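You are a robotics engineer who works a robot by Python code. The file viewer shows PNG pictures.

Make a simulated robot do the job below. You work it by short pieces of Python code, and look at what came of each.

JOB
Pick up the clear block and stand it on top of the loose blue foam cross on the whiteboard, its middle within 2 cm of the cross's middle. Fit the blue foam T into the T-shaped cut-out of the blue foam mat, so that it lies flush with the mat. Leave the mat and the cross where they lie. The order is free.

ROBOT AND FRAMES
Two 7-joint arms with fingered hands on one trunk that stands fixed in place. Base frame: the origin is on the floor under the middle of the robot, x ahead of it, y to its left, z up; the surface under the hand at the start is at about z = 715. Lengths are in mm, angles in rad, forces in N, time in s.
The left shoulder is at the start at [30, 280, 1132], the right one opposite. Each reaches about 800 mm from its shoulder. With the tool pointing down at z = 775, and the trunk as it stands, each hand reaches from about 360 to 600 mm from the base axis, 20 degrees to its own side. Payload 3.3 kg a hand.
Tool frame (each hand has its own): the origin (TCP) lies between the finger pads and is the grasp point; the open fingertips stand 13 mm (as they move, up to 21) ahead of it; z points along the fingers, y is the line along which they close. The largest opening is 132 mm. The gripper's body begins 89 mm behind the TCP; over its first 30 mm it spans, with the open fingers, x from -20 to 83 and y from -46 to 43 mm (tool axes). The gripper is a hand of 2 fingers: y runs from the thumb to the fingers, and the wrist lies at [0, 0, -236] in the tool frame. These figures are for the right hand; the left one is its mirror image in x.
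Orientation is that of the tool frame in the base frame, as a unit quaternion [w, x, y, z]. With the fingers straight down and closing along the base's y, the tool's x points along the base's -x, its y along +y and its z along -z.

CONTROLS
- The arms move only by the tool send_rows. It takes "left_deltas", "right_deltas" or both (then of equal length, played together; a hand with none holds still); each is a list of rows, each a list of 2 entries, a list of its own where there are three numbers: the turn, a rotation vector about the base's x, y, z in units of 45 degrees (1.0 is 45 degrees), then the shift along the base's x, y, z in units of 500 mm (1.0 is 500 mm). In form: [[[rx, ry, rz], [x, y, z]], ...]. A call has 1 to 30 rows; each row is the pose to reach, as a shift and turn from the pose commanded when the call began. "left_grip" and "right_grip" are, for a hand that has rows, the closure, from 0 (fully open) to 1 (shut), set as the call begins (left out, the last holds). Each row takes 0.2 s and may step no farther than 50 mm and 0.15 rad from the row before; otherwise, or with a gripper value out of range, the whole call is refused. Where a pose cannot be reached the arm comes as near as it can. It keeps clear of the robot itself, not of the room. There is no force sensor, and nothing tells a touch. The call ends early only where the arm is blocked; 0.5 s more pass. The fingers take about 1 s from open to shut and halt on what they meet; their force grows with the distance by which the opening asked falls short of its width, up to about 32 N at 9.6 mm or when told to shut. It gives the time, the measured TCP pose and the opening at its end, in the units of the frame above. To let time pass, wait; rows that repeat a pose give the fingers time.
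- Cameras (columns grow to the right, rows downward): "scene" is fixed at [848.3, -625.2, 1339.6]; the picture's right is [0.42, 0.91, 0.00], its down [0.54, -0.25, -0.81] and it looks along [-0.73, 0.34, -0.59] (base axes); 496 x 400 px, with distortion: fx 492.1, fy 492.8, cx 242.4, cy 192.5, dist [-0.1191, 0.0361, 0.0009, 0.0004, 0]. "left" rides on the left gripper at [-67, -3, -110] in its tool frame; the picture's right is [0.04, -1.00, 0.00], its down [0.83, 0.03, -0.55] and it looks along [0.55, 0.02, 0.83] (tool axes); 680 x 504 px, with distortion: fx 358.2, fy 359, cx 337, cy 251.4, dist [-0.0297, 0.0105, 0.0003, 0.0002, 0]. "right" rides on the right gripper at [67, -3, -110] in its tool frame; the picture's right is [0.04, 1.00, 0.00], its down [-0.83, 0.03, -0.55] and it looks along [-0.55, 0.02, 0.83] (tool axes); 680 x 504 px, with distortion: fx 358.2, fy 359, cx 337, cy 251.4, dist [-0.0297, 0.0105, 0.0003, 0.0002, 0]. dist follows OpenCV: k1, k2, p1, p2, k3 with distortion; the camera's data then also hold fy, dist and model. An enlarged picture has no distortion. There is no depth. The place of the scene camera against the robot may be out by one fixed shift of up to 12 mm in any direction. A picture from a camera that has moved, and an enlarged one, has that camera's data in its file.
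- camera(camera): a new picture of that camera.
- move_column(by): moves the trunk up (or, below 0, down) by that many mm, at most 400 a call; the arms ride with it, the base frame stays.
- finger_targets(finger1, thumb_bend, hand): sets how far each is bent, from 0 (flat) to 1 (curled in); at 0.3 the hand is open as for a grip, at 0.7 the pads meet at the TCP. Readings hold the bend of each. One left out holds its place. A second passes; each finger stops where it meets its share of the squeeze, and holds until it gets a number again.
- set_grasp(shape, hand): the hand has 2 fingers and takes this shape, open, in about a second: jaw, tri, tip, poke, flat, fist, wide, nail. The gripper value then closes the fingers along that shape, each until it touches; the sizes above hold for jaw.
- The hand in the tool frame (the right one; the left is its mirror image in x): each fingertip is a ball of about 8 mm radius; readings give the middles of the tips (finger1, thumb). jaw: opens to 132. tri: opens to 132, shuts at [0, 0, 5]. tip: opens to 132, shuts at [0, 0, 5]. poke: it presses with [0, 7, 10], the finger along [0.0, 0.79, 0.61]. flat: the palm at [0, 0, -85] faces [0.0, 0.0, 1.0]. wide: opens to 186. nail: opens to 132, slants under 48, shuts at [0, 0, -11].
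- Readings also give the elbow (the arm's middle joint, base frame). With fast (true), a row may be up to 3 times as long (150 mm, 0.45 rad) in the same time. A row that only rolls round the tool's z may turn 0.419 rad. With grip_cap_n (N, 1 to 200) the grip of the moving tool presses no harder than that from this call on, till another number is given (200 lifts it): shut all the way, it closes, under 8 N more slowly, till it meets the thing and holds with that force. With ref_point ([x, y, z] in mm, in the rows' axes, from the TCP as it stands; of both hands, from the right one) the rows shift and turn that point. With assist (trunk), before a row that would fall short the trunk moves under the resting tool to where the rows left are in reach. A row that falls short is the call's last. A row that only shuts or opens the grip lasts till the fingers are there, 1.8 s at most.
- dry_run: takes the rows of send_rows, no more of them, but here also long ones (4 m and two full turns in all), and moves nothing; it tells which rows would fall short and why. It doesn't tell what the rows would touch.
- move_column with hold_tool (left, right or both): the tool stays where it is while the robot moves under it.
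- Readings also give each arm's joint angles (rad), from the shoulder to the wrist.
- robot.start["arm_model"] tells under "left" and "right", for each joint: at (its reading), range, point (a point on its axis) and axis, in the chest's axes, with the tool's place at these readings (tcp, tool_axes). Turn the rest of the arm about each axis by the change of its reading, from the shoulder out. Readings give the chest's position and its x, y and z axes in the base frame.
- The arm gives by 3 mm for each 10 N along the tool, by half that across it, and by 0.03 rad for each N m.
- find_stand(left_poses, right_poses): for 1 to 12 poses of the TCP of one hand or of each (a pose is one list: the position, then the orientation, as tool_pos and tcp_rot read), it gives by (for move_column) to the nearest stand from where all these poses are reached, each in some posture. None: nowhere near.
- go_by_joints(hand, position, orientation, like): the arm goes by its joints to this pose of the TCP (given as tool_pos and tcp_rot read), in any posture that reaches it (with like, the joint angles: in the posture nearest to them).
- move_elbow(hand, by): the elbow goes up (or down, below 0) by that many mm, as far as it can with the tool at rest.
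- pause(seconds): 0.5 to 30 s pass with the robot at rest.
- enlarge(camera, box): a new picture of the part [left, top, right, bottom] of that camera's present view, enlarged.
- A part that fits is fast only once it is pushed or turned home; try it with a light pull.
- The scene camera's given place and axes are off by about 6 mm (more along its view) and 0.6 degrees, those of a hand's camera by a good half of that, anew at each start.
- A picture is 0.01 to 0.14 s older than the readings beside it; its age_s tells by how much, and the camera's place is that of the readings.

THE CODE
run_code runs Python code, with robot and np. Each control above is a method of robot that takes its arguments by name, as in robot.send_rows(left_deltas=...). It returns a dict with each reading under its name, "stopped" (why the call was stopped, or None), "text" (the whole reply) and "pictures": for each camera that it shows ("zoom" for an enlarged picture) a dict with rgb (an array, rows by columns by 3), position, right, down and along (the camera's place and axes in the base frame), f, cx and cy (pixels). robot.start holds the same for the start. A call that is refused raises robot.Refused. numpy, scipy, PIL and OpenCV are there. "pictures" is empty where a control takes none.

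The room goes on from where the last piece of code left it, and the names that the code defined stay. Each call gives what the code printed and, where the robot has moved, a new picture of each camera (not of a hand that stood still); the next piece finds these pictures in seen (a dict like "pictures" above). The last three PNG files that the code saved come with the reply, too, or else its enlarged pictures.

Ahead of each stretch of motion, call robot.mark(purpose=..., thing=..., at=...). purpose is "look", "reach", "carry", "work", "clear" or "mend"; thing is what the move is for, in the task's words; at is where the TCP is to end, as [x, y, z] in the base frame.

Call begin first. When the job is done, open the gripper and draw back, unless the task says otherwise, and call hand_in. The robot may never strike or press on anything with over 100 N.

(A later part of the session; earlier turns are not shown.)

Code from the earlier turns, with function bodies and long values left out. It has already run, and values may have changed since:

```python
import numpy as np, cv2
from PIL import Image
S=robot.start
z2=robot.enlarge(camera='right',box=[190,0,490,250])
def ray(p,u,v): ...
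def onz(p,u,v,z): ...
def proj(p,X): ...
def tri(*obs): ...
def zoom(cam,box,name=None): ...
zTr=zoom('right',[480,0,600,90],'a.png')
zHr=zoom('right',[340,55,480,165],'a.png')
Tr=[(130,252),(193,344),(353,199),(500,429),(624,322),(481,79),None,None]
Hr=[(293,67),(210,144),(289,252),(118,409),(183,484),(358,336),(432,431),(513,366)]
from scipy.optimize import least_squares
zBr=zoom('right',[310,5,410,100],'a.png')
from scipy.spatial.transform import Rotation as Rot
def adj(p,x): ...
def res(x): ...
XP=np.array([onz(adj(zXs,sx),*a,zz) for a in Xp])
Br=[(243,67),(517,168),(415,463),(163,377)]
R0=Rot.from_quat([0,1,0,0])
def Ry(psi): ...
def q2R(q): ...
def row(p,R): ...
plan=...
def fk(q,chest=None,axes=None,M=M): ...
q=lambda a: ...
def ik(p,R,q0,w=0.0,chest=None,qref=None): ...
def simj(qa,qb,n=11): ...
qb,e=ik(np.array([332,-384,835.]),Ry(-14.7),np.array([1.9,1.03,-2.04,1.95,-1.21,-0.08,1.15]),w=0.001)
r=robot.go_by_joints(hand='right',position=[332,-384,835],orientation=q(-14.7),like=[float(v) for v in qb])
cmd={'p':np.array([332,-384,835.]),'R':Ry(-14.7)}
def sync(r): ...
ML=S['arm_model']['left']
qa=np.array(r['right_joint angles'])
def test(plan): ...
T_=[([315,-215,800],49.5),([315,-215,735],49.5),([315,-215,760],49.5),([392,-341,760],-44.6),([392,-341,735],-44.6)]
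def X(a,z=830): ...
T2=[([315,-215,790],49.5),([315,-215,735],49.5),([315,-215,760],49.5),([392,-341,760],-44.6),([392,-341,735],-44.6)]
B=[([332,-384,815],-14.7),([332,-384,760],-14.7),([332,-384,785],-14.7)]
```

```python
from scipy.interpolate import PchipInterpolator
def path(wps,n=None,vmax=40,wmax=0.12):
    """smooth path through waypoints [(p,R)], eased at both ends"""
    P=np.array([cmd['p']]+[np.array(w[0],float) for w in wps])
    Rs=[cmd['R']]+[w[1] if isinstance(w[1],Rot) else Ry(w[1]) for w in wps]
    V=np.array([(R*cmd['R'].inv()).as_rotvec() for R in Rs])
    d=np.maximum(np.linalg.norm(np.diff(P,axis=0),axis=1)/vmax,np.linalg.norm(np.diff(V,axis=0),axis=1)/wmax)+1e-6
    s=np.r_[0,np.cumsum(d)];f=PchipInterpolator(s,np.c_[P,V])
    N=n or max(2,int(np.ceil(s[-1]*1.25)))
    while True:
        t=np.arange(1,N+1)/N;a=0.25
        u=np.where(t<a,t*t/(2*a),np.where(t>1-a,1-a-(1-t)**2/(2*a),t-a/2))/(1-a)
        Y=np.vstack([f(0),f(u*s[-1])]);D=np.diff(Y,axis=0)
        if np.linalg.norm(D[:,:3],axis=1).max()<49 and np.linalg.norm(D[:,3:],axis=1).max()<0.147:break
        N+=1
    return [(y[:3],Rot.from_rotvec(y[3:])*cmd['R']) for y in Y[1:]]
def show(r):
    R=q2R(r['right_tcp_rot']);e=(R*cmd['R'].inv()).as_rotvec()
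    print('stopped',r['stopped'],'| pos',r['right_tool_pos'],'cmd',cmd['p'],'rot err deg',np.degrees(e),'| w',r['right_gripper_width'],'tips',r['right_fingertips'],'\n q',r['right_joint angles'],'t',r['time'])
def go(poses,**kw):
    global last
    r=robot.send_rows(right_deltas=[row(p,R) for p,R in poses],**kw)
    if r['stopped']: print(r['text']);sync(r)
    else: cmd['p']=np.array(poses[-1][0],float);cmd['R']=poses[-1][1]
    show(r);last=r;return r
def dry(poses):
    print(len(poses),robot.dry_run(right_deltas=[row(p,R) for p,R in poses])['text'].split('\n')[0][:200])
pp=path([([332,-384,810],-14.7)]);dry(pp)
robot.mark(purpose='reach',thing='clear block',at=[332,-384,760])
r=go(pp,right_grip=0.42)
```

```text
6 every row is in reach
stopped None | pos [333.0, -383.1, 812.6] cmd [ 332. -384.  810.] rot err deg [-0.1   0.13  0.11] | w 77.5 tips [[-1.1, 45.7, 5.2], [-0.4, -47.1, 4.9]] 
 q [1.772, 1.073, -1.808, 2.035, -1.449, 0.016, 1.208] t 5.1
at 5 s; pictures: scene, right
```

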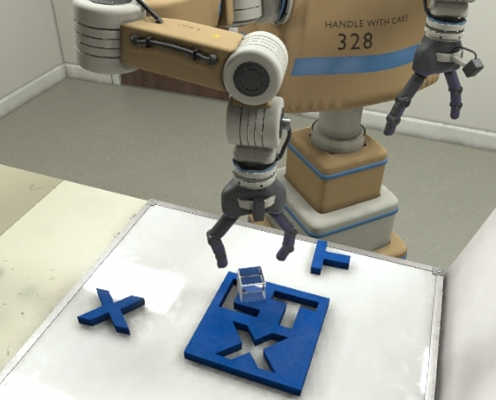

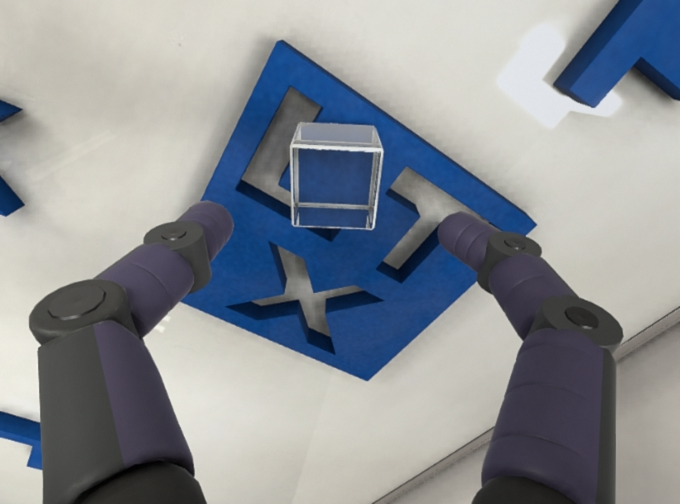

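```python
pic2=seen['right'];r2=r
zB2=zoom('right',[260,105,420,245],'a.png')
zH2=zoom('right',[360,150,520,295],'b.png')
zM2=zoom('right',[200,220,400,390],'c.png')
```

```text
at 5 s; pictures: a.png, b.png, c.png
```

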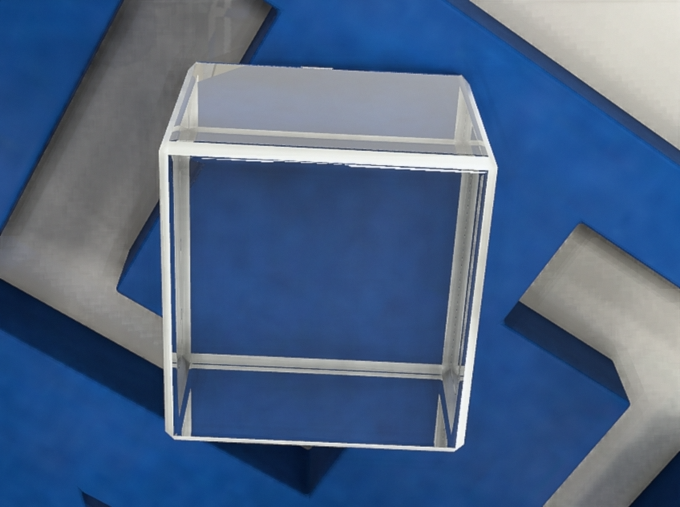

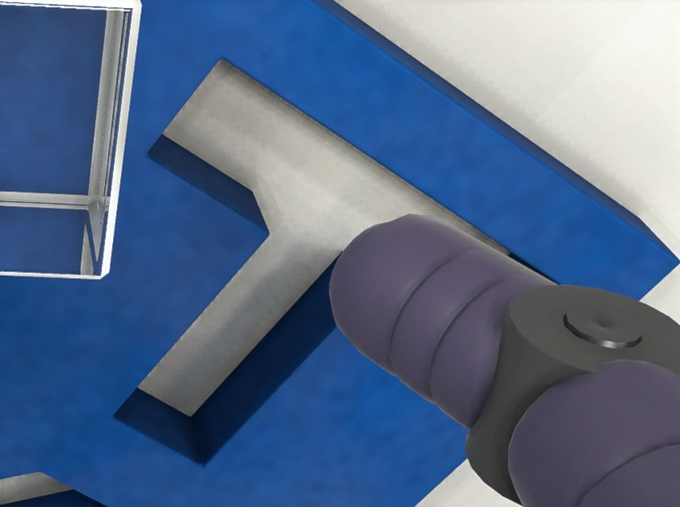

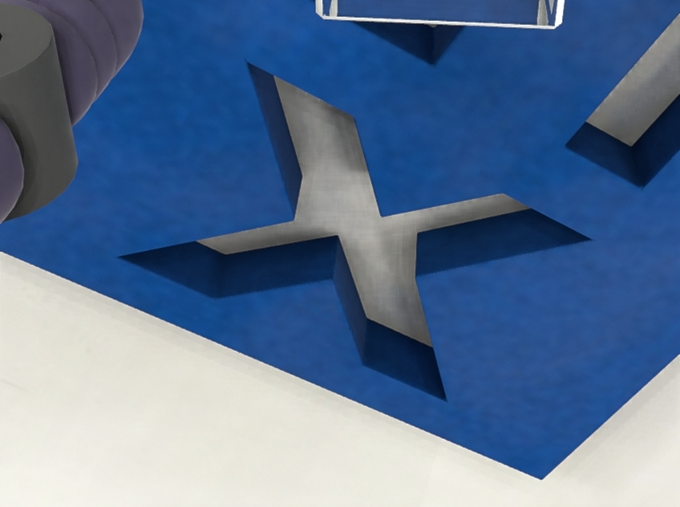

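```python
B2=[(160,146),(497,161),(463,452),(165,440)]
for a,b in zip(Br,B2): print(tri((zBr,*a),(zB2,*b)),onz(zB2,*b,773))
print(np.mean([onz(zB2,*b,773) for b in B2],0))
H2=[(220,57),(146,155),(269,234),(112,416),(204,467)]
for a,b in zip(Hr,H2): print(tri((zHr,*a),(zH2,*b)),onz(zH2,*b,733))
print('floor',tri((zHr,176,459),(zH2,192,416)))
print(tri((z2['pictures']['zoom'],324,494),(zM2,543,480)))
```

```text
(array([ 308.09, -397.61,  771.74]), [0.8, 0.8]) [ 308.23 -396.76  773.  ]
(array([ 317.85, -359.18,  773.91]), [0.6, 0.6]) [ 318.34 -358.55  773.  ]
(array([ 356.32, -369.31,  772.92]), [0.7, 0.7]) [ 356.51 -368.64  773.  ]
(array([ 346.31, -407.77,  772.41]), [0.4, 0.4]) [ 346.23 -407.26  773.  ]
[ 332.33 -382.8   773.  ]
(array([ 343.28, -345.52,  733.73]), [0.2, 0.2]) [ 343.61 -345.27  733.  ]
(array([ 357.28, -359.51,  733.9 ]), [0.4, 0.4]) [ 357.82 -359.09  733.  ]
(array([ 376.38, -341.22,  733.83]), [0.6, 0.6]) [ 376.98 -340.45  733.  ]
(array([ 409.3 , -373.23,  733.41]), [0.3, 0.3]) [ 409.72 -372.93  733.  ]
(array([ 424.71, -357.81,  734.06]), [0.5, 0.5]) [ 425.73 -357.3   733.  ]
floor (array([ 424.84, -357.8 ,  717.22]), [0.5, 0.5])
(array([ 524.12, -397.56,  733.09]), [0.6, 0.6])
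at 5 s; pictures: none, as the robot has not moved
```

```python
robot.mark(purpose='reach',thing='clear block',at=[332,-383,761])
r=go(path([([331.5,-384,759],-14.7)],n=4))
r=go([(cmd['p'],cmd['R'])],right_grip=1.0,grip_cap_n=15)
```

```text
stopped None | pos [333.2, -382.6, 760.7] cmd [ 331.5 -384.   759. ] rot err deg [-0.18  0.37  0.11] | w 77.5 tips [[-1.1, 45.7, 5.2], [-0.4, -47.1, 4.9]] 
 q [1.712, 1.033, -1.972, 1.967, -1.26, -0.079, 1.164] t 6.2
stopped None | pos [333.4, -382.5, 761.1] cmd [ 331.5 -384.   759. ] rot err deg [0.01 0.11 0.11] | w 33.6 tips [[0.6, 24.0, 5.4], [-0.2, -25.0, 4.1]] 
 q [1.712, 1.037, -1.97, 1.969, -1.26, -0.079, 1.166] t 8.5
at 9 s; pictures: scene, right
```

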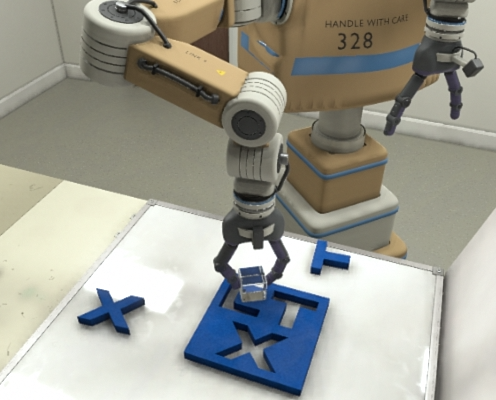

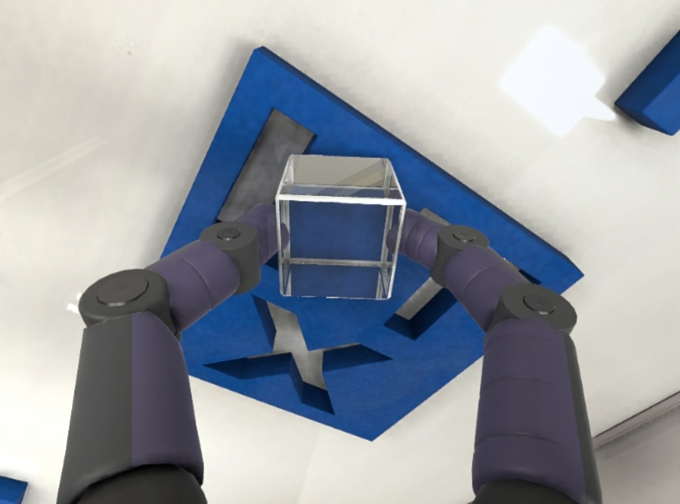

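```python
pic3=seen['right'];r3=r
zB3=zoom('right',[235,140,445,310],'a.png')
zs3=zoom('scene',[205,230,305,315],'b.png')
pp=path([([331.5,-386,778],-14.7),([322,-420,790],-14.7),([280,-570,790],-14.7),([266,-606,778],-14.7)]);dry(pp)
```

```text
8 every row is in reach
at 9 s; pictures: scene, a.png, b.png
```

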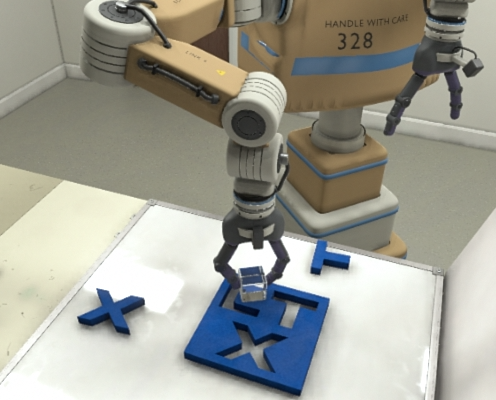

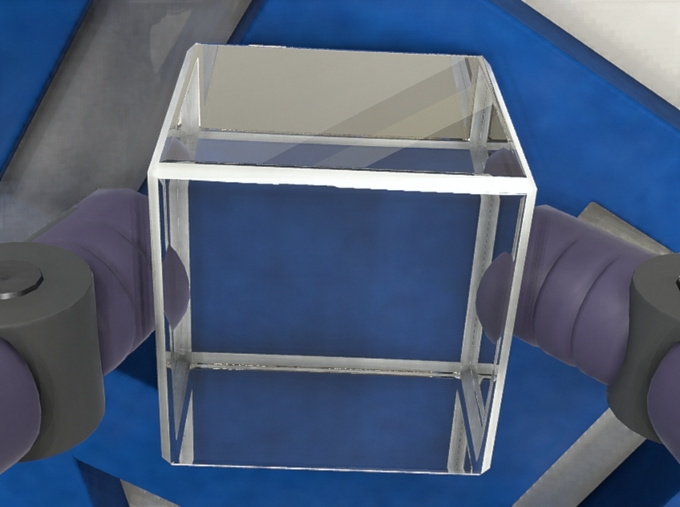

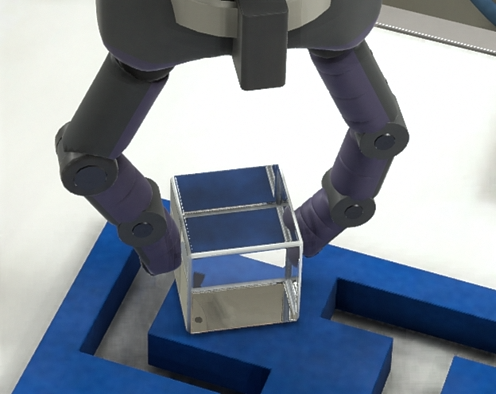

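```python
B3=[(147,172),(538,187),(490,476),(162,464)]
print([onz(zB3,*b,773) for b in B3],np.mean([onz(zB3,*b,773) for b in B3],0))
pp=path([([331.5,-385,778],-14.7),([324,-415,790],-14.7),([280,-570,790],-14.7),([267,-606,778],-14.7)],vmax=24);dry(pp)
print(np.array([p for p,R in pp]))
robot.mark(purpose='carry',thing='clear block',at=[268,-605,761])
r=go(pp)
```

```text
[array([ 307.83, -396.43,  773.  ]), array([ 317.88, -357.98,  773.  ]), array([ 355.37, -367.87,  773.  ]), array([ 345.06, -406.41,  773.  ])] [ 331.54 -382.17  773.  ]
14 every row is in reach
[[ 331.5  -384.04  763.21]
 [ 331.5  -384.56  774.24]
 [ 329.94 -391.83  784.29]
 [ 323.49 -416.96  790.  ]
 [ 317.5  -439.73  790.  ]
 [ 311.28 -463.04  790.  ]
 [ 304.84 -486.65  790.  ]
 [ 298.18 -510.31  790.  ]
 [ 291.32 -533.76  790.  ]
 [ 284.25 -556.77  790.  ]
 [ 277.2  -578.3   789.  ]
 [ 271.6  -593.78  783.41]
 [ 268.15 -602.95  779.28]
 [ 267.   -606.    778.  ]]
stopped None | pos [266.6, -603.5, 780.0] cmd [ 267. -606.  778.] rot err deg [0.01 0.11 0.11] | w 33.6 tips [[0.6, 24.0, 5.4], [-0.2, -25.0, 4.1]] 
 q [1.894, 1.532, -2.023, 1.531, -1.393, 0.014, 0.253] t 11.8
at 12 s; pictures: scene, right
```

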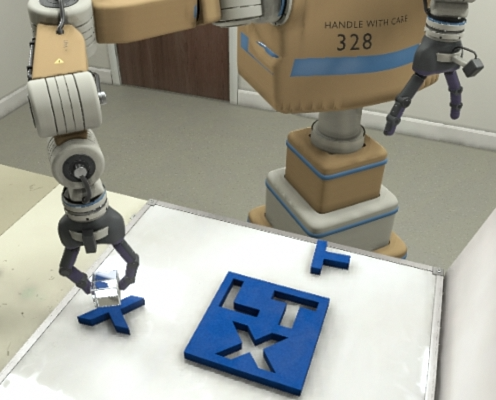

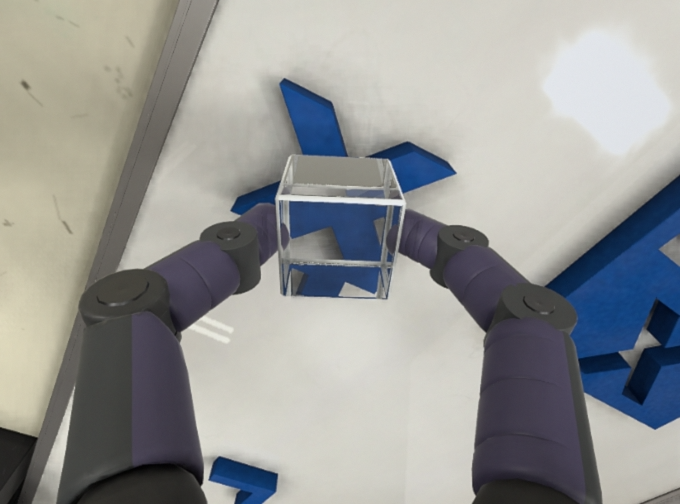

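```python
pic4=seen['right'];r4=r
zX4=zoom('right',[215,60,475,255],'a.png')
for X_ in XP: print(X_,proj(zX4,X_))
```

```text
[ 214.53 -619.9   733.  ] [155.87  38.77]
[ 229.42 -601.24  733.  ] [295.24 111.77]
[ 259.66 -598.43  733.  ] [348.98 284.85]
[ 255.34 -568.75  733.  ] [513.53 226.09]
[ 269.61 -549.97  733.  ] [627.35 281.99]
[ 277.48 -592.35  733.  ] [399.26 367.45]
[ 321.68 -589.08  733.  ] [448.75 549.48]
[ 309.23 -605.45  733.  ] [362.34 515.79]
[ 276.43 -611.29  733.  ] [299.66 381.8 ]
[ 279.89 -641.96  733.  ] [150.73 427.41]
[ 265.68 -660.84  733.  ] [ 32.38 381.66]
[ 258.44 -617.22  733.  ] [245.15 299.73]
at 12 s; pictures: a.png
```

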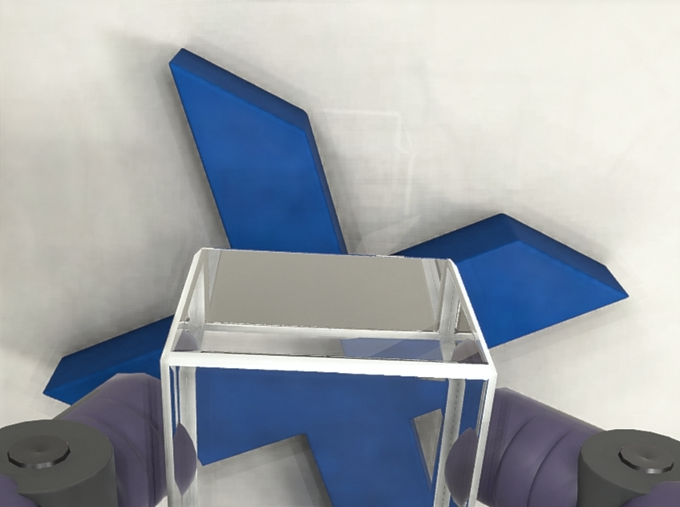

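```python
XX=np.array([onz(zX4,*a,733.5) for a in [(169,63),(302,132),(518,240),(629,296),(43,393)]]);print(XX)
print('middle',(XX[3]+XX[4])/2, XP.mean(0)+(XX-XP[[0,1,3,4,10]]).mean(0))
bc=np.mean([onz(zB3,*b,773) for b in B3],0);print('block centre now',bc+np.array(r4['right_tool_pos'])-r3['right_tool_pos'])
```

```text
[[ 218.19 -618.86  733.5 ]
 [ 232.57 -600.83  733.5 ]
 [ 257.76 -568.3   733.5 ]
 [ 272.11 -549.88  733.5 ]
 [ 268.15 -659.54  733.5 ]]
middle [ 270.13 -604.71  733.5 ] [ 270.95 -604.05  733.5 ]
block centre now [ 264.74 -603.17  791.9 ]
at 12 s; pictures: none, as the robot has not moved
```

```python
robot.mark(purpose='carry',thing='clear block',at=[272,-605,761])
r=go(path([([271.5,-607,768],-14.7),([272,-607.2,758.5],-14.7)],n=5))
zs5=zoom('scene',[60,260,160,345],'b.png')
zX5=zoom('right',[195,60,495,310],'a.png')
```

```text
stopped None | pos [273.0, -605.1, 760.6] cmd [ 272.  -607.2  758.5] rot err deg [-0.24 -0.08  0.11] | w 33.9 tips [[0.6, 24.0, 5.4], [-0.2, -25.0, 4.1]] 
 q [1.824, 1.494, -2.054, 1.491, -1.29, 0.033, 0.253] t 13.1
at 13 s; pictures: scene, right, b.png, a.png
```

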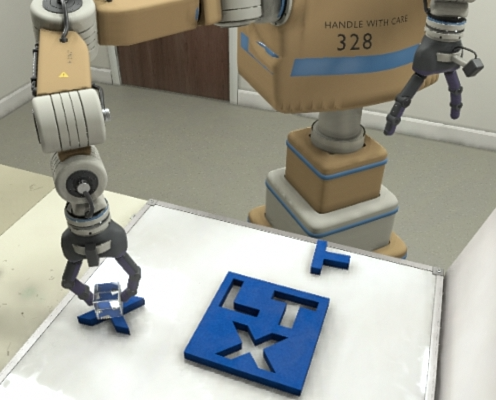

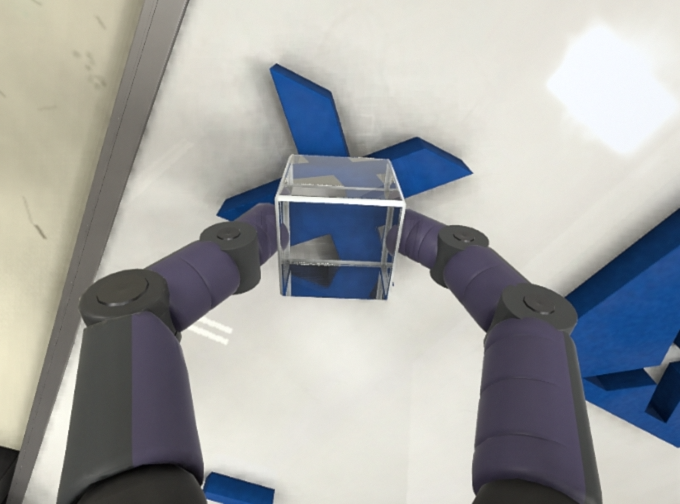

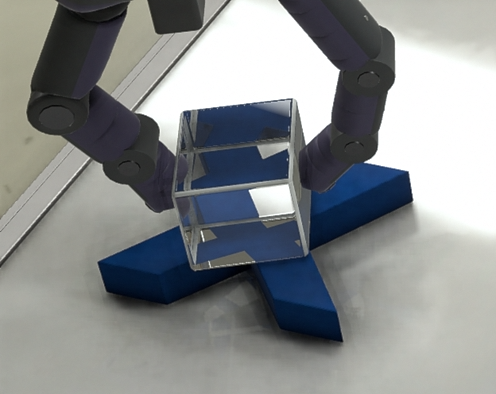

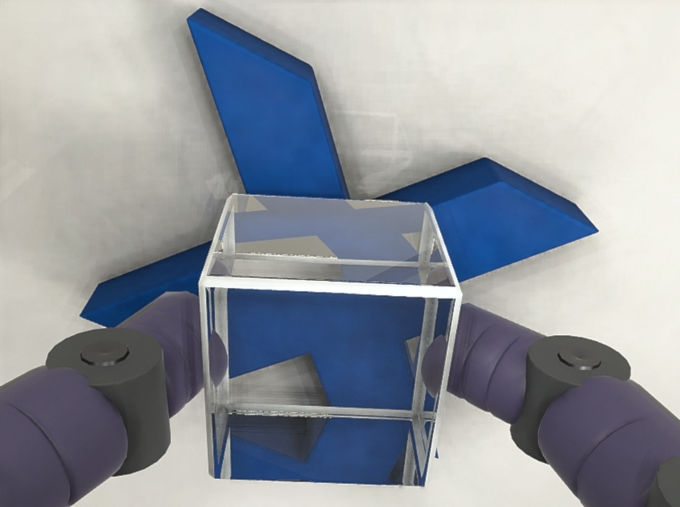

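```python
robot.mark(purpose='clear',thing='clear block',at=[285,-606,800])
r=go([(cmd['p'],cmd['R'])],right_grip=0.5)
pp=path([([274,-607.5,785],-14.7),([292,-595,806],-12),([330,-480,810],8),([322,-260,795],42),([315.5,-212.5,775],49.5)],vmax=34);dry(pp)
print(np.array([p for p,R in pp]))
dry(pp[::2]+[pp[-1]]+[(np.array([315.5,-212.5,733]),Ry(49.5)),(np.array([315.5,-212.5,755]),Ry(49.5)),(np.array([392,-341,755]),Ry(-44.6)),(np.array([392,-341,733]),Ry(-44.6))])
```

```text
stopped None | pos [274.1, -604.8, 760.0] cmd [ 272.  -607.2  758.5] rot err deg [-0.24 -0.08  0.11] | w 66.8 tips [[0.0, 41.0, 4.9], [0.2, -41.5, 5.0]] 
 q [1.822, 1.492, -2.056, 1.491, -1.286, 0.031, 0.253] t 14.3
17 every row is in reach
[[ 272.06 -607.32  763.17]
 [ 272.86 -607.48  776.11]
 [ 278.76 -605.18  794.62]
 [ 296.24 -589.29  806.7 ]
 [ 311.48 -560.21  808.6 ]
 [ 323.87 -523.25  809.64]
 [ 329.86 -485.7   809.99]
 [ 329.83 -450.94  809.73]
 [ 329.19 -415.45  808.69]
 [ 328.12 -379.55  806.88]
 [ 326.69 -343.67  804.3 ]
 [ 324.93 -308.23  800.97]
 [ 322.91 -273.92  796.91]
 [ 320.7  -246.44  791.47]
 [ 317.94 -227.48  782.77]
 [ 316.1  -216.24  776.89]
 [ 315.5  -212.5   775.  ]]
14 every row is in reach
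at 14 s; pictures: scene, right
```

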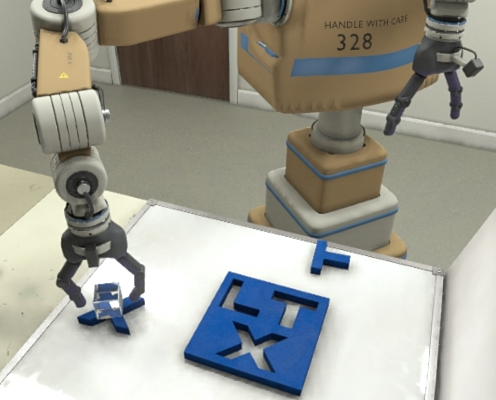

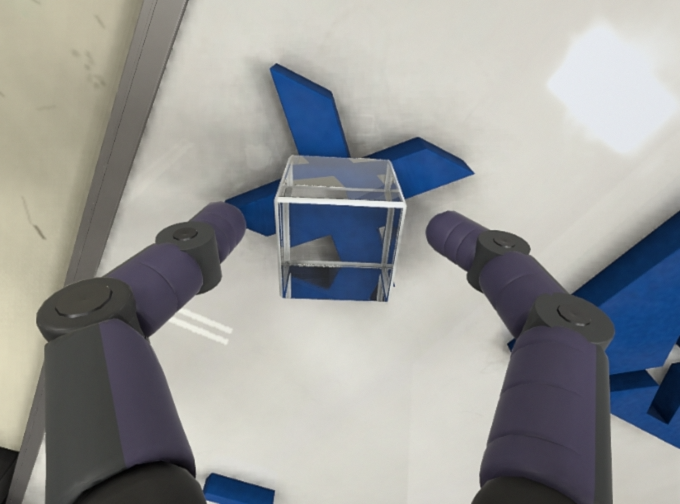

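```python
robot.mark(purpose='reach',thing='blue foam T',at=[316.5,-211.5,735])
r=go(pp)
pic6=seen['right'];r6=r
zT6=zoom('right',[225,90,455,300],'a.png')
zs6=zoom('scene',[60,260,160,345],'b.png')
```

```text
stopped None | pos [315.9, -209.8, 777.3] cmd [ 315.5 -212.5  775. ] rot err deg [0.   0.   0.15] | w 66.9 tips [[0.0, 41.0, 4.9], [0.2, -41.5, 5.0]] 
 q [1.74, 0.499, -1.951, 2.122, -1.241, -0.077, 0.724] t 18.2
at 18 s; pictures: scene, right, a.png, b.png
```

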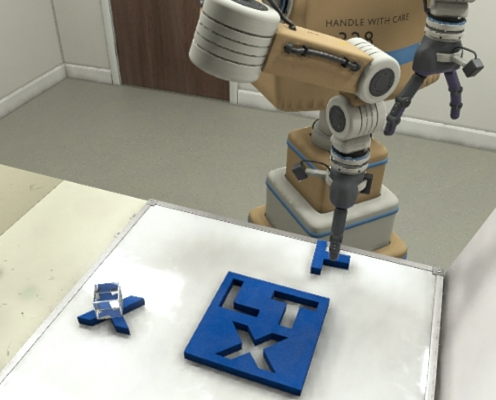

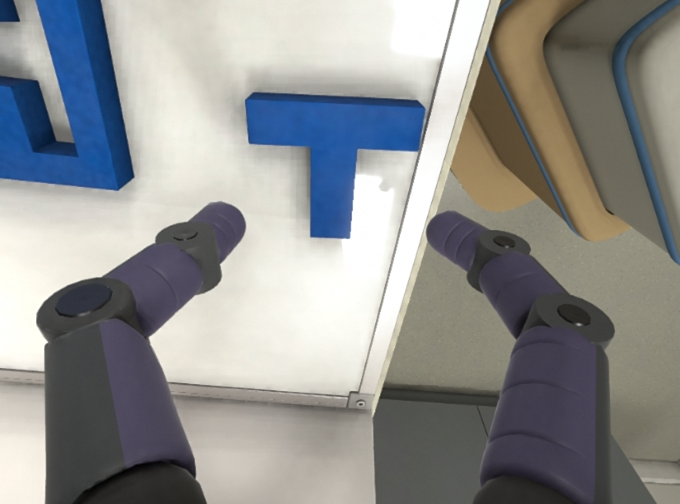

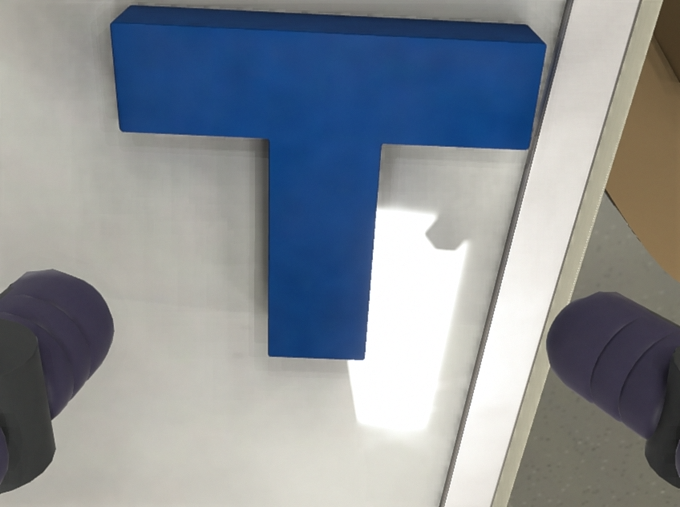

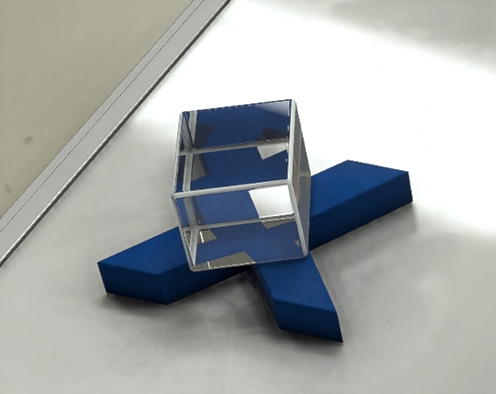

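```python
T6=[(110,22),(120,131),(269,139),(268,357),(365,360),(382,144),(528,150),(547,43)]
TP=np.array([onz(zT6,*a,733.5) for a in T6]);print(TP,np.linalg.norm(np.roll(TP,-1,0)-TP,axis=1))
for a,b in zip(Tr,T6):
    if a: print(tri((zTr,*a),(zT6,*b)))
def model(w,b,s,L): # origin at the middle of the bar's inner edge, +x along the stem
    return np.array([[-b,-w/2],[0,-w/2],[0,-s/2],[L,-s/2],[L,s/2],[0,s/2],[0,w/2],[-b,w/2]])
def place(m,x):
    c,s=np.cos(np.radians(x[2])),np.sin(np.radians(x[2]));return m@np.array([[c,s],[-s,c]])+x[:2]
def fitT(P,x0):
    f=least_squares(lambda x:(place(model(*x[3:]),x)-P[:,:2]).ravel(),np.r_[x0,74,18,20,46]);return f.x,np.abs(f.fun).max()
print(fitT(TP,[305,-224,49]))
HR=np.array([onz(zHr,*a,733.5) for a in Hr]);print(fitT(HR,[384,-333,-45]))
print('frame',onz(zT6,520,180,717),onz(zT6,490,300,717), 'bottom',onz(zT6,132,4,717),onz(zT6,527,24,717))
```

```text
[[ 321.56 -263.63  733.5 ]
 [ 333.58 -249.61  733.5 ]
 [ 313.26 -231.89  733.5 ]
 [ 343.53 -196.57  733.5 ]
 [ 327.78 -183.32  733.5 ]
 [ 297.6  -218.49  733.5 ]
 [ 277.16 -201.12  733.5 ]
 [ 265.01 -215.19  733.5 ]] [18.47 26.95 46.51 20.58 46.34 26.82 18.6  74.47]
(array([ 320.42, -263.66,  737.05]), [0.1, 0.1])
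(array([ 332.24, -249.99,  736.62]), [0.2, 0.2])
(array([ 312.28, -232.67,  737.26]), [0.0, 0.0])
(array([ 341.77, -198.3 ,  737.35]), [0.1, 0.1])
(array([ 326.38, -185.43,  737.47]), [0.1, 0.1])
(array([ 296.95, -219.66,  737.44]), [0.1, 0.1])
(array([ 305.4 , -225.27,   49.4 ,   74.43,   18.62,   20.6 ,   46.51]), np.float64(0.11641800090075094))
(array([ 384.28, -333.28,  -45.03,   75.8 ,   20.23,   22.36,   46.18]), np.float64(0.6389533811191654))
frame [ 282.03 -190.13  717.  ] [ 301.84 -170.25  717.  ] bottom [ 321.11 -263.36  717.  ] [ 265.28 -215.36  717.  ]
at 18 s; pictures: none, as the robot has not moved
```

```python
robot.mark(purpose='reach',thing='blue foam T',at=[316.5,-212.4,734.5])
r=go(path([([315.7,-214.6,745],49.3),([315.7,-214.8,732.5],49.3)],n=5),right_grip=0.7)
pic7=seen['right'];r7=r
zT7=zoom('right',[205,110,475,330],'a.png')
zs7=zoom('scene',[295,220,375,285],'b.png')
```

```text
stopped None | pos [315.4, -214.0, 736.0] cmd [ 315.7 -214.8  732.5] rot err deg [-0.05  0.1   0.39] | w 39.5 tips [[-0.9, 27.1, 5.5], [-0.3, -28.1, 3.7]] 
 q [1.648, 0.483, -2.021, 2.042, -1.168, -0.171, 0.651] t 19.4
at 19 s; pictures: scene, right, a.png, b.png
```

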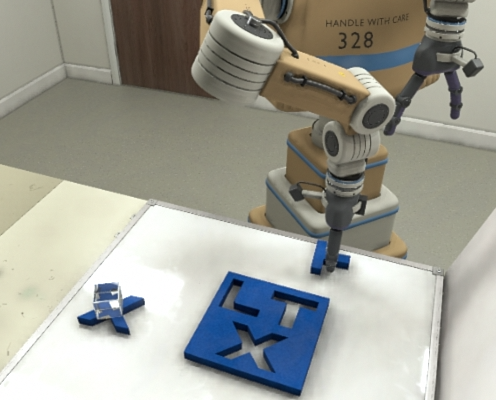

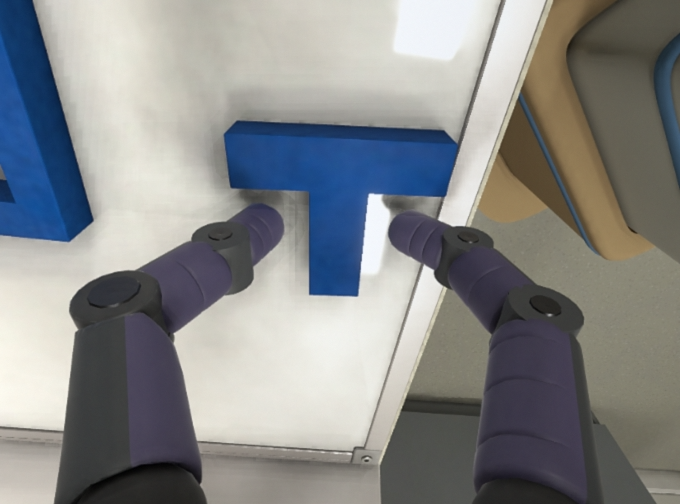

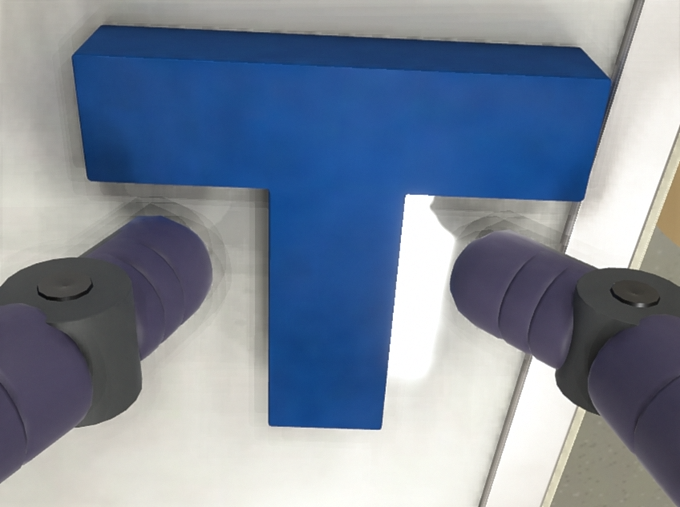

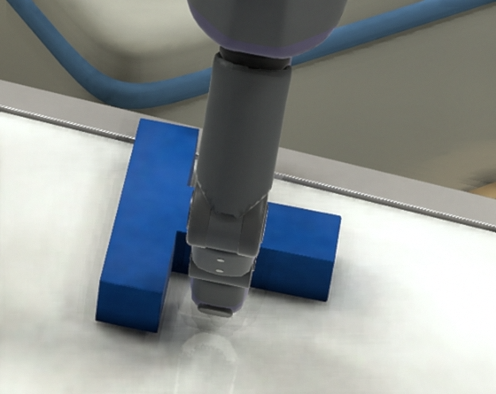

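```python
T7=[(72,55),(87,180),(269,189),(268,426),(382,430),(406,195),(584,201),(611,79)]
for a,b in zip(T6,T7): print(tri((zT6,*a),(zT7,*b)))
for z_ in(732,733.5,735,736.5):
    print(z_,fitT(np.array([onz(zT7,*a,z_) for a in T7]),[305,-224,49]))
print(zT7['position'],pic7['position'],r7['right_tool_pos'])
for p,rr in((pic2,r2),(pic3,r3),(pic4,r4),(pic6,r6),(pic7,r7)):
    R=q2R(rr['right_tcp_rot']);print(R.inv().apply(p['position']-np.array(rr['right_tool_pos'])))
print(robot.camera(camera='right')['text'])
```

```text
(array([ 322.44, -263.68,  730.66]), [0.0, 0.0])
(array([ 334.62, -249.49,  730.9 ]), [0.1, 0.1])
(array([ 314.11, -231.18,  730.05]), [0.0, 0.0])
(array([ 344.74, -195.44,  730.82]), [0.0, 0.0])
(array([ 328.31, -182.41,  731.79]), [0.1, 0.1])
(array([ 297.91, -217.73,  730.95]), [0.1, 0.1])
(array([ 276.96, -200.45,  731.84]), [0.2, 0.2])
(array([ 264.77, -214.55,  731.36]), [0.1, 0.1])
732 (array([ 305.48, -225.06,   49.41,   75.42,   18.74,   20.9 ,   47.03]), np.float64(0.1674605394106834))
733.5 (array([ 305.07, -225.59,   49.41,   74.44,   18.5 ,   20.63,   46.42]), np.float64(0.16528384023175136))
735 (array([ 304.66, -226.13,   49.41,   73.46,   18.25,   20.36,   45.81]), np.float64(0.16310714351220668))
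736.5 (array([ 304.25, -226.66,   49.41,   72.48,   18.01,   20.09,   45.2 ]), np.float64(0.16093044401333145))
[ 274.1 -266.2  847.4] [ 274.2 -263.1  889.1] [315.4, -214.0, 736.0]
[  67.32   -1.6  -110.68]
[  67.91   -3.18 -110.56]
[  66.78   -4.34 -110.97]
[ 362.17 -164.17  -93.4 ]
[  64.37   -0.21 -152.98]
taken
at 19 s; pictures: none, as the robot has not moved
```

```python
r=go(path([([316.3,-214.1,730.0],49.2)],n=2))
r=go([(cmd['p'],cmd['R'])],right_grip=1.0,grip_cap_n=10)
r8=r
zT8=zoom('right',[205,110,475,330],'a.png')
zs8=zoom('scene',[295,220,375,285],'b.png')
```

```text
stopped None | pos [316.6, -212.3, 733.4] cmd [ 316.3 -214.1  730. ] rot err deg [ 0.06  0.15 -0.17] | w 39.5 tips [[-0.9, 27.1, 5.5], [-0.3, -28.1, 3.7]] 
 q [1.641, 0.482, -2.021, 2.032, -1.162, -0.175, 0.653] t 20.1
stopped None | pos [316.6, -212.3, 733.4] cmd [ 316.3 -214.1  730. ] rot err deg [ 0.06  0.15 -0.17] | w 17.2 tips [[0.6, 15.1, 5.1], [0.6, -16.6, 3.4]] 
 q [1.641, 0.482, -2.021, 2.032, -1.162, -0.175, 0.653] t 21.8
at 22 s; pictures: scene, right, a.png, b.png
```

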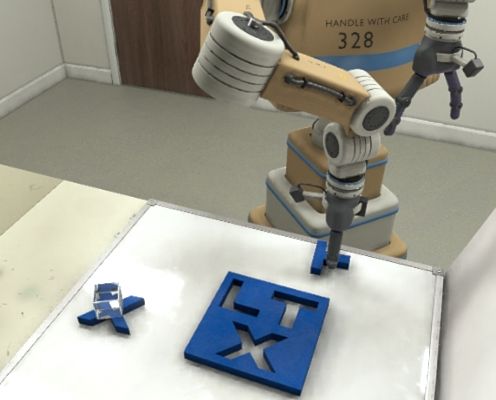

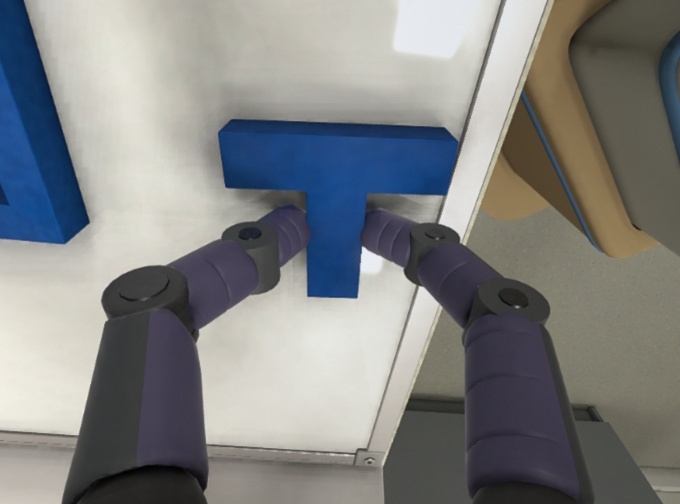

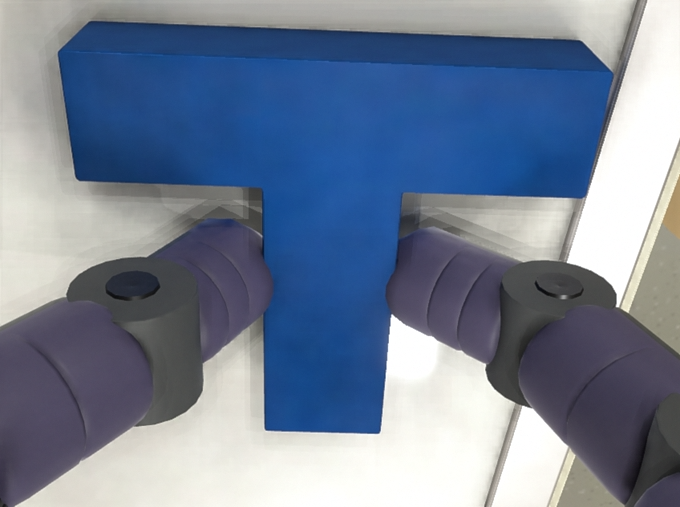

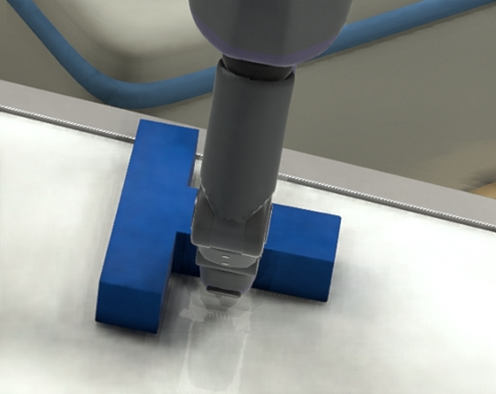

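```python
T8=[(58,51),(76,180),(262,188),(265,430),(381,433),(403,192),(587,198),(614,73)]
print(fitT(np.array([onz(zT8,*a,733.5) for a in T8]),[305,-224,49]))
pp=path([([316.8,-214.8,752],48.5),([330,-238,768],32),([380,-320,768],-28),([395,-346,760],-45.2)],vmax=20,wmax=0.115);dry(pp)
print(np.array([np.r_[p,(R*R0.inv()).as_rotvec()[2]*57.3] for p,R in pp]))
robot.mark(purpose='carry',thing='blue foam T',at=[396,-344.5,746])
r=go(pp);r9=r
zT9=zoom('right',[205,80,475,330],'a.png')
zs9=zoom('scene',[245,265,345,345],'b.png')
```

```text
(array([ 304.68, -226.21,   49.24,   73.78,   18.25,   20.39,   45.98]), np.float64(0.1376384863979183))
20 every row is in reach
[[ 316.31 -214.11  732.47   49.2 ]
 [ 316.38 -214.22  739.75   49.09]
 [ 316.67 -214.61  749.69   48.69]
 [ 318.11 -217.04  757.3    46.82]
 [ 323.27 -226.2   764.56   40.35]
 [ 329.84 -237.72  768.     32.2 ]
 [ 335.32 -247.    768.     25.47]
 [ 340.84 -256.12  768.     18.74]
 [ 346.38 -265.16  768.     12.01]
 [ 351.95 -274.17  768.      5.28]
 [ 357.56 -283.19  768.     -1.45]
 [ 363.2  -292.29  768.     -8.18]
 [ 368.87 -301.51  768.    -14.92]
 [ 374.58 -310.91  768.    -21.65]
 [ 380.32 -320.54  767.99  -28.38]
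 [ 385.56 -329.52  766.34  -34.43]
 [ 389.67 -336.68  763.72  -39.15]
 [ 392.63 -341.85  761.62  -42.51]
 [ 394.41 -344.96  760.39  -44.53]
 [ 395.   -346.    760.    -45.2 ]]
time: 24.2
left_tool_pos: [281.8, -32.3, 952.5]
left_tcp_rot: [0.0, 0.0, 1.0, 0.0]
left_gripper_width: 132.0
left_shape: jaw
left_bend: [0.3, 0.3]
left_fingertips: [[-1.0, 74.9, 5.3], [-0.8, -74.7, 5.1]]
left_joint angles: [2.485, -0.288, -1.958, 1.705, -0.766, 0.728, -1.005]
left_elbow: [212.7, 175.2, 1329.8]
right_tool_pos: [344.3, -258.0, 769.5]
right_tcp_rot: [0.0, -0.143, 0.99, 0.002]
right_gripper_width: 17.3
right_shape: jaw
right_bend: [0.66, 0.64]
right_fingertips: [[0.6, 15.1, 5.1], [0.6, -16.6, 3.4]]
right_joint angles: [1.712, 0.651, -1.944, 2.011, -1.25, -0.066, 1.045]
right_elbow: [277.4, -437.3, 1140.5]
right joints allow a turn about the tool's z of: [1.92, -4.189]
trunk travel left (down, up): [-412.0, 349.0]
chest position: [13.0, -1.8, 1130.4]
chest axes: [[0.9987, 0.0, -0.0506], [0.0, 1.0, 0.0014], [0.0506, -0.0014, 0.9987]]
stopped in row 10 (left hand): the arm was blocked (arm near the robot's body); the commanded pose is now the measured one
stopped stopped in row 10 (left hand): the arm was blocked (arm near the robot's body); the commanded pose is now the measured one | pos [344.3, -258.0, 769.5] cmd [ 344.3 -258.   769.5] rot err deg [0. 0. 0.] | w 17.3 tips [[0.6, 15.1, 5.1], [0.6, -16.6, 3.4]] 
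 q [1.712, 0.651, -1.944, 2.011, -1.25, -0.066, 1.045] t 24.2
at 24 s; pictures: scene, right, a.png, b.png
```

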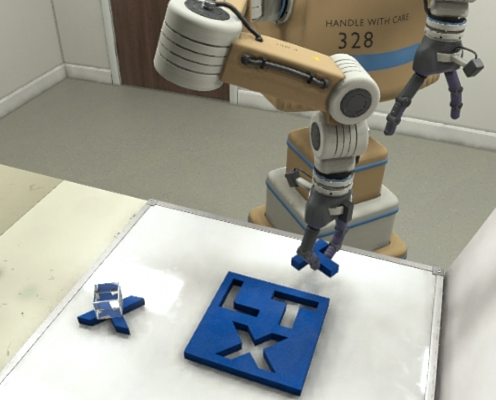

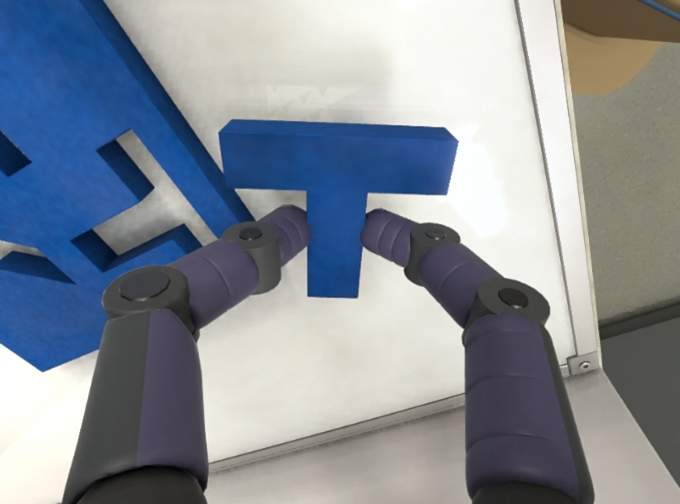

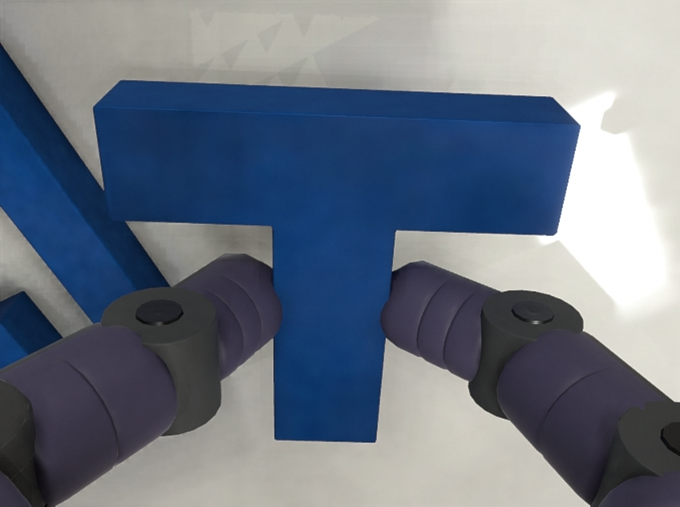

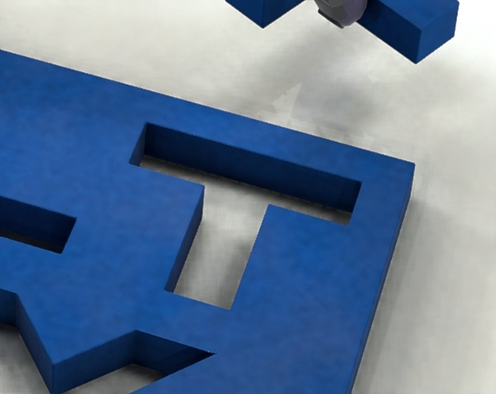

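```python
pp=path([([380,-320,768],-28),([395,-346,760],-45.2)],vmax=22,wmax=0.125)
N=len(pp);t=np.arange(1,N+1)/N;u=t*t*(3-2*t)
L=[[[0,0,0],[0,float(110*v/500),0]] for v in u]
print(robot.dry_run(right_deltas=[row(p,R) for p,R in pp],left_deltas=L)['text'])
robot.mark(purpose='carry',thing='blue foam T',at=[396,-344.5,746])
r=go(pp,left_deltas=L);r9=r
print(r['left_tool_pos'],r['left_joint angles'],r['left_elbow'])
zT9=zoom('right',[205,80,475,330],'a.png')
zs9=zoom('scene',[245,265,345,345],'b.png')
```

```text
every row is in reach
left fingertips at the last pose, as now bent (base frame): [[281.0, 153.0, 948.0], [281.0, 4.0, 948.0]]
right fingertips at the last pose, as now bent (base frame): [[405.0, -336.0, 755.0], [383.0, -359.0, 756.0]]
stopped None | pos [394.5, -346.4, 761.1] cmd [ 395. -346.  760.] rot err deg [-0.11  0.04  0.38] | w 17.3 tips [[0.6, 15.1, 5.1], [0.6, -16.6, 3.4]] 
 q [1.66, 0.812, -1.902, 1.7, -1.269, -0.016, 1.663] t 27.4
[279.8, 79.2, 952.3] [2.512, 0.054, -2.011, 2.103, -0.78, 0.586, -1.054] [222.0, 271.5, 1351.1]
at 27 s; pictures: scene, right, left, a.png, b.png
```

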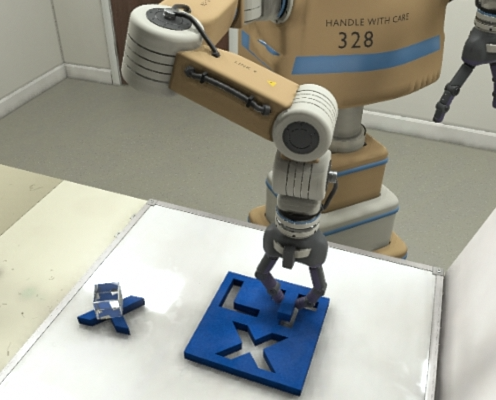

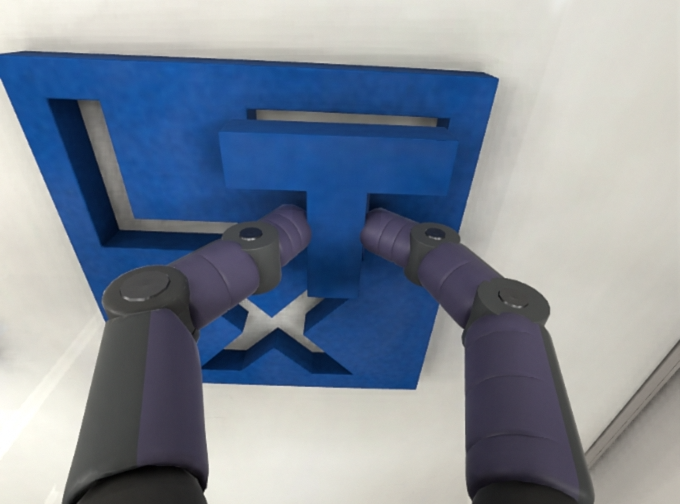

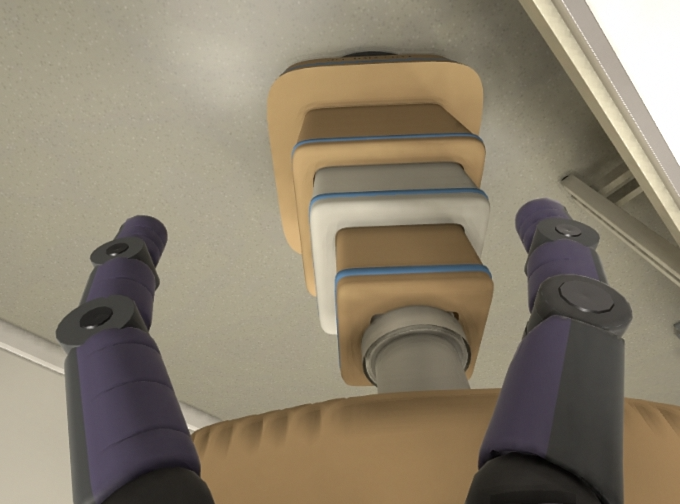

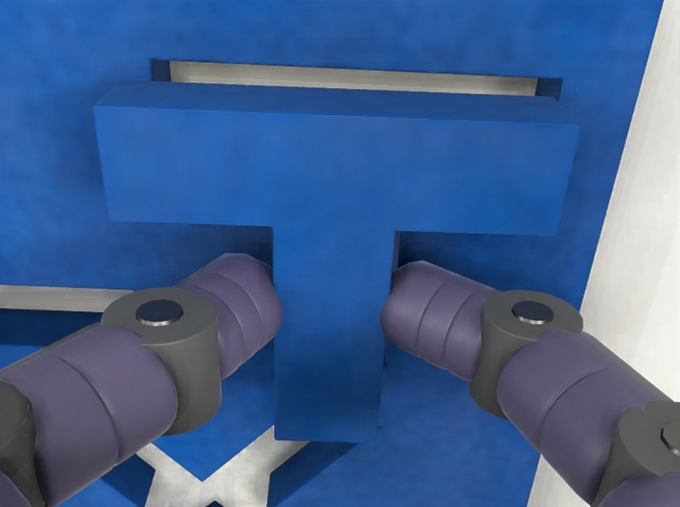

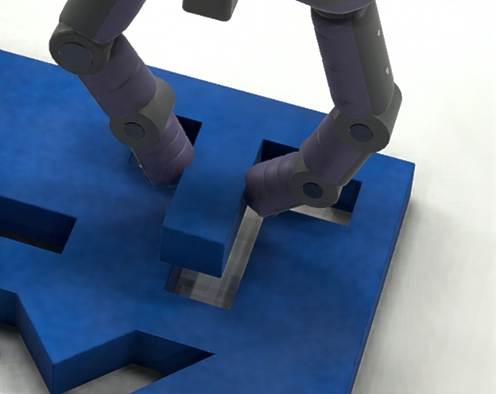

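```python
def enh(p,name,lo_=20,hi_=170):
    g=cv2.GaussianBlur(p['rgb'][:,:,2].astype(np.float32),(0,0),0.8)
    Image.fromarray(np.clip((g-lo_)/(hi_-lo_)*255,0,255).astype(np.uint8)).save(name)
zL9=zoom('right',[205,95,318,179]);enh(zL9,'a.png')
zR9=zoom('right',[392,62,505,146]);enh(zR9,'b.png')
enh(zT9,'c.png')
```

```text
at 27 s; pictures: a.png, b.png, c.png
```

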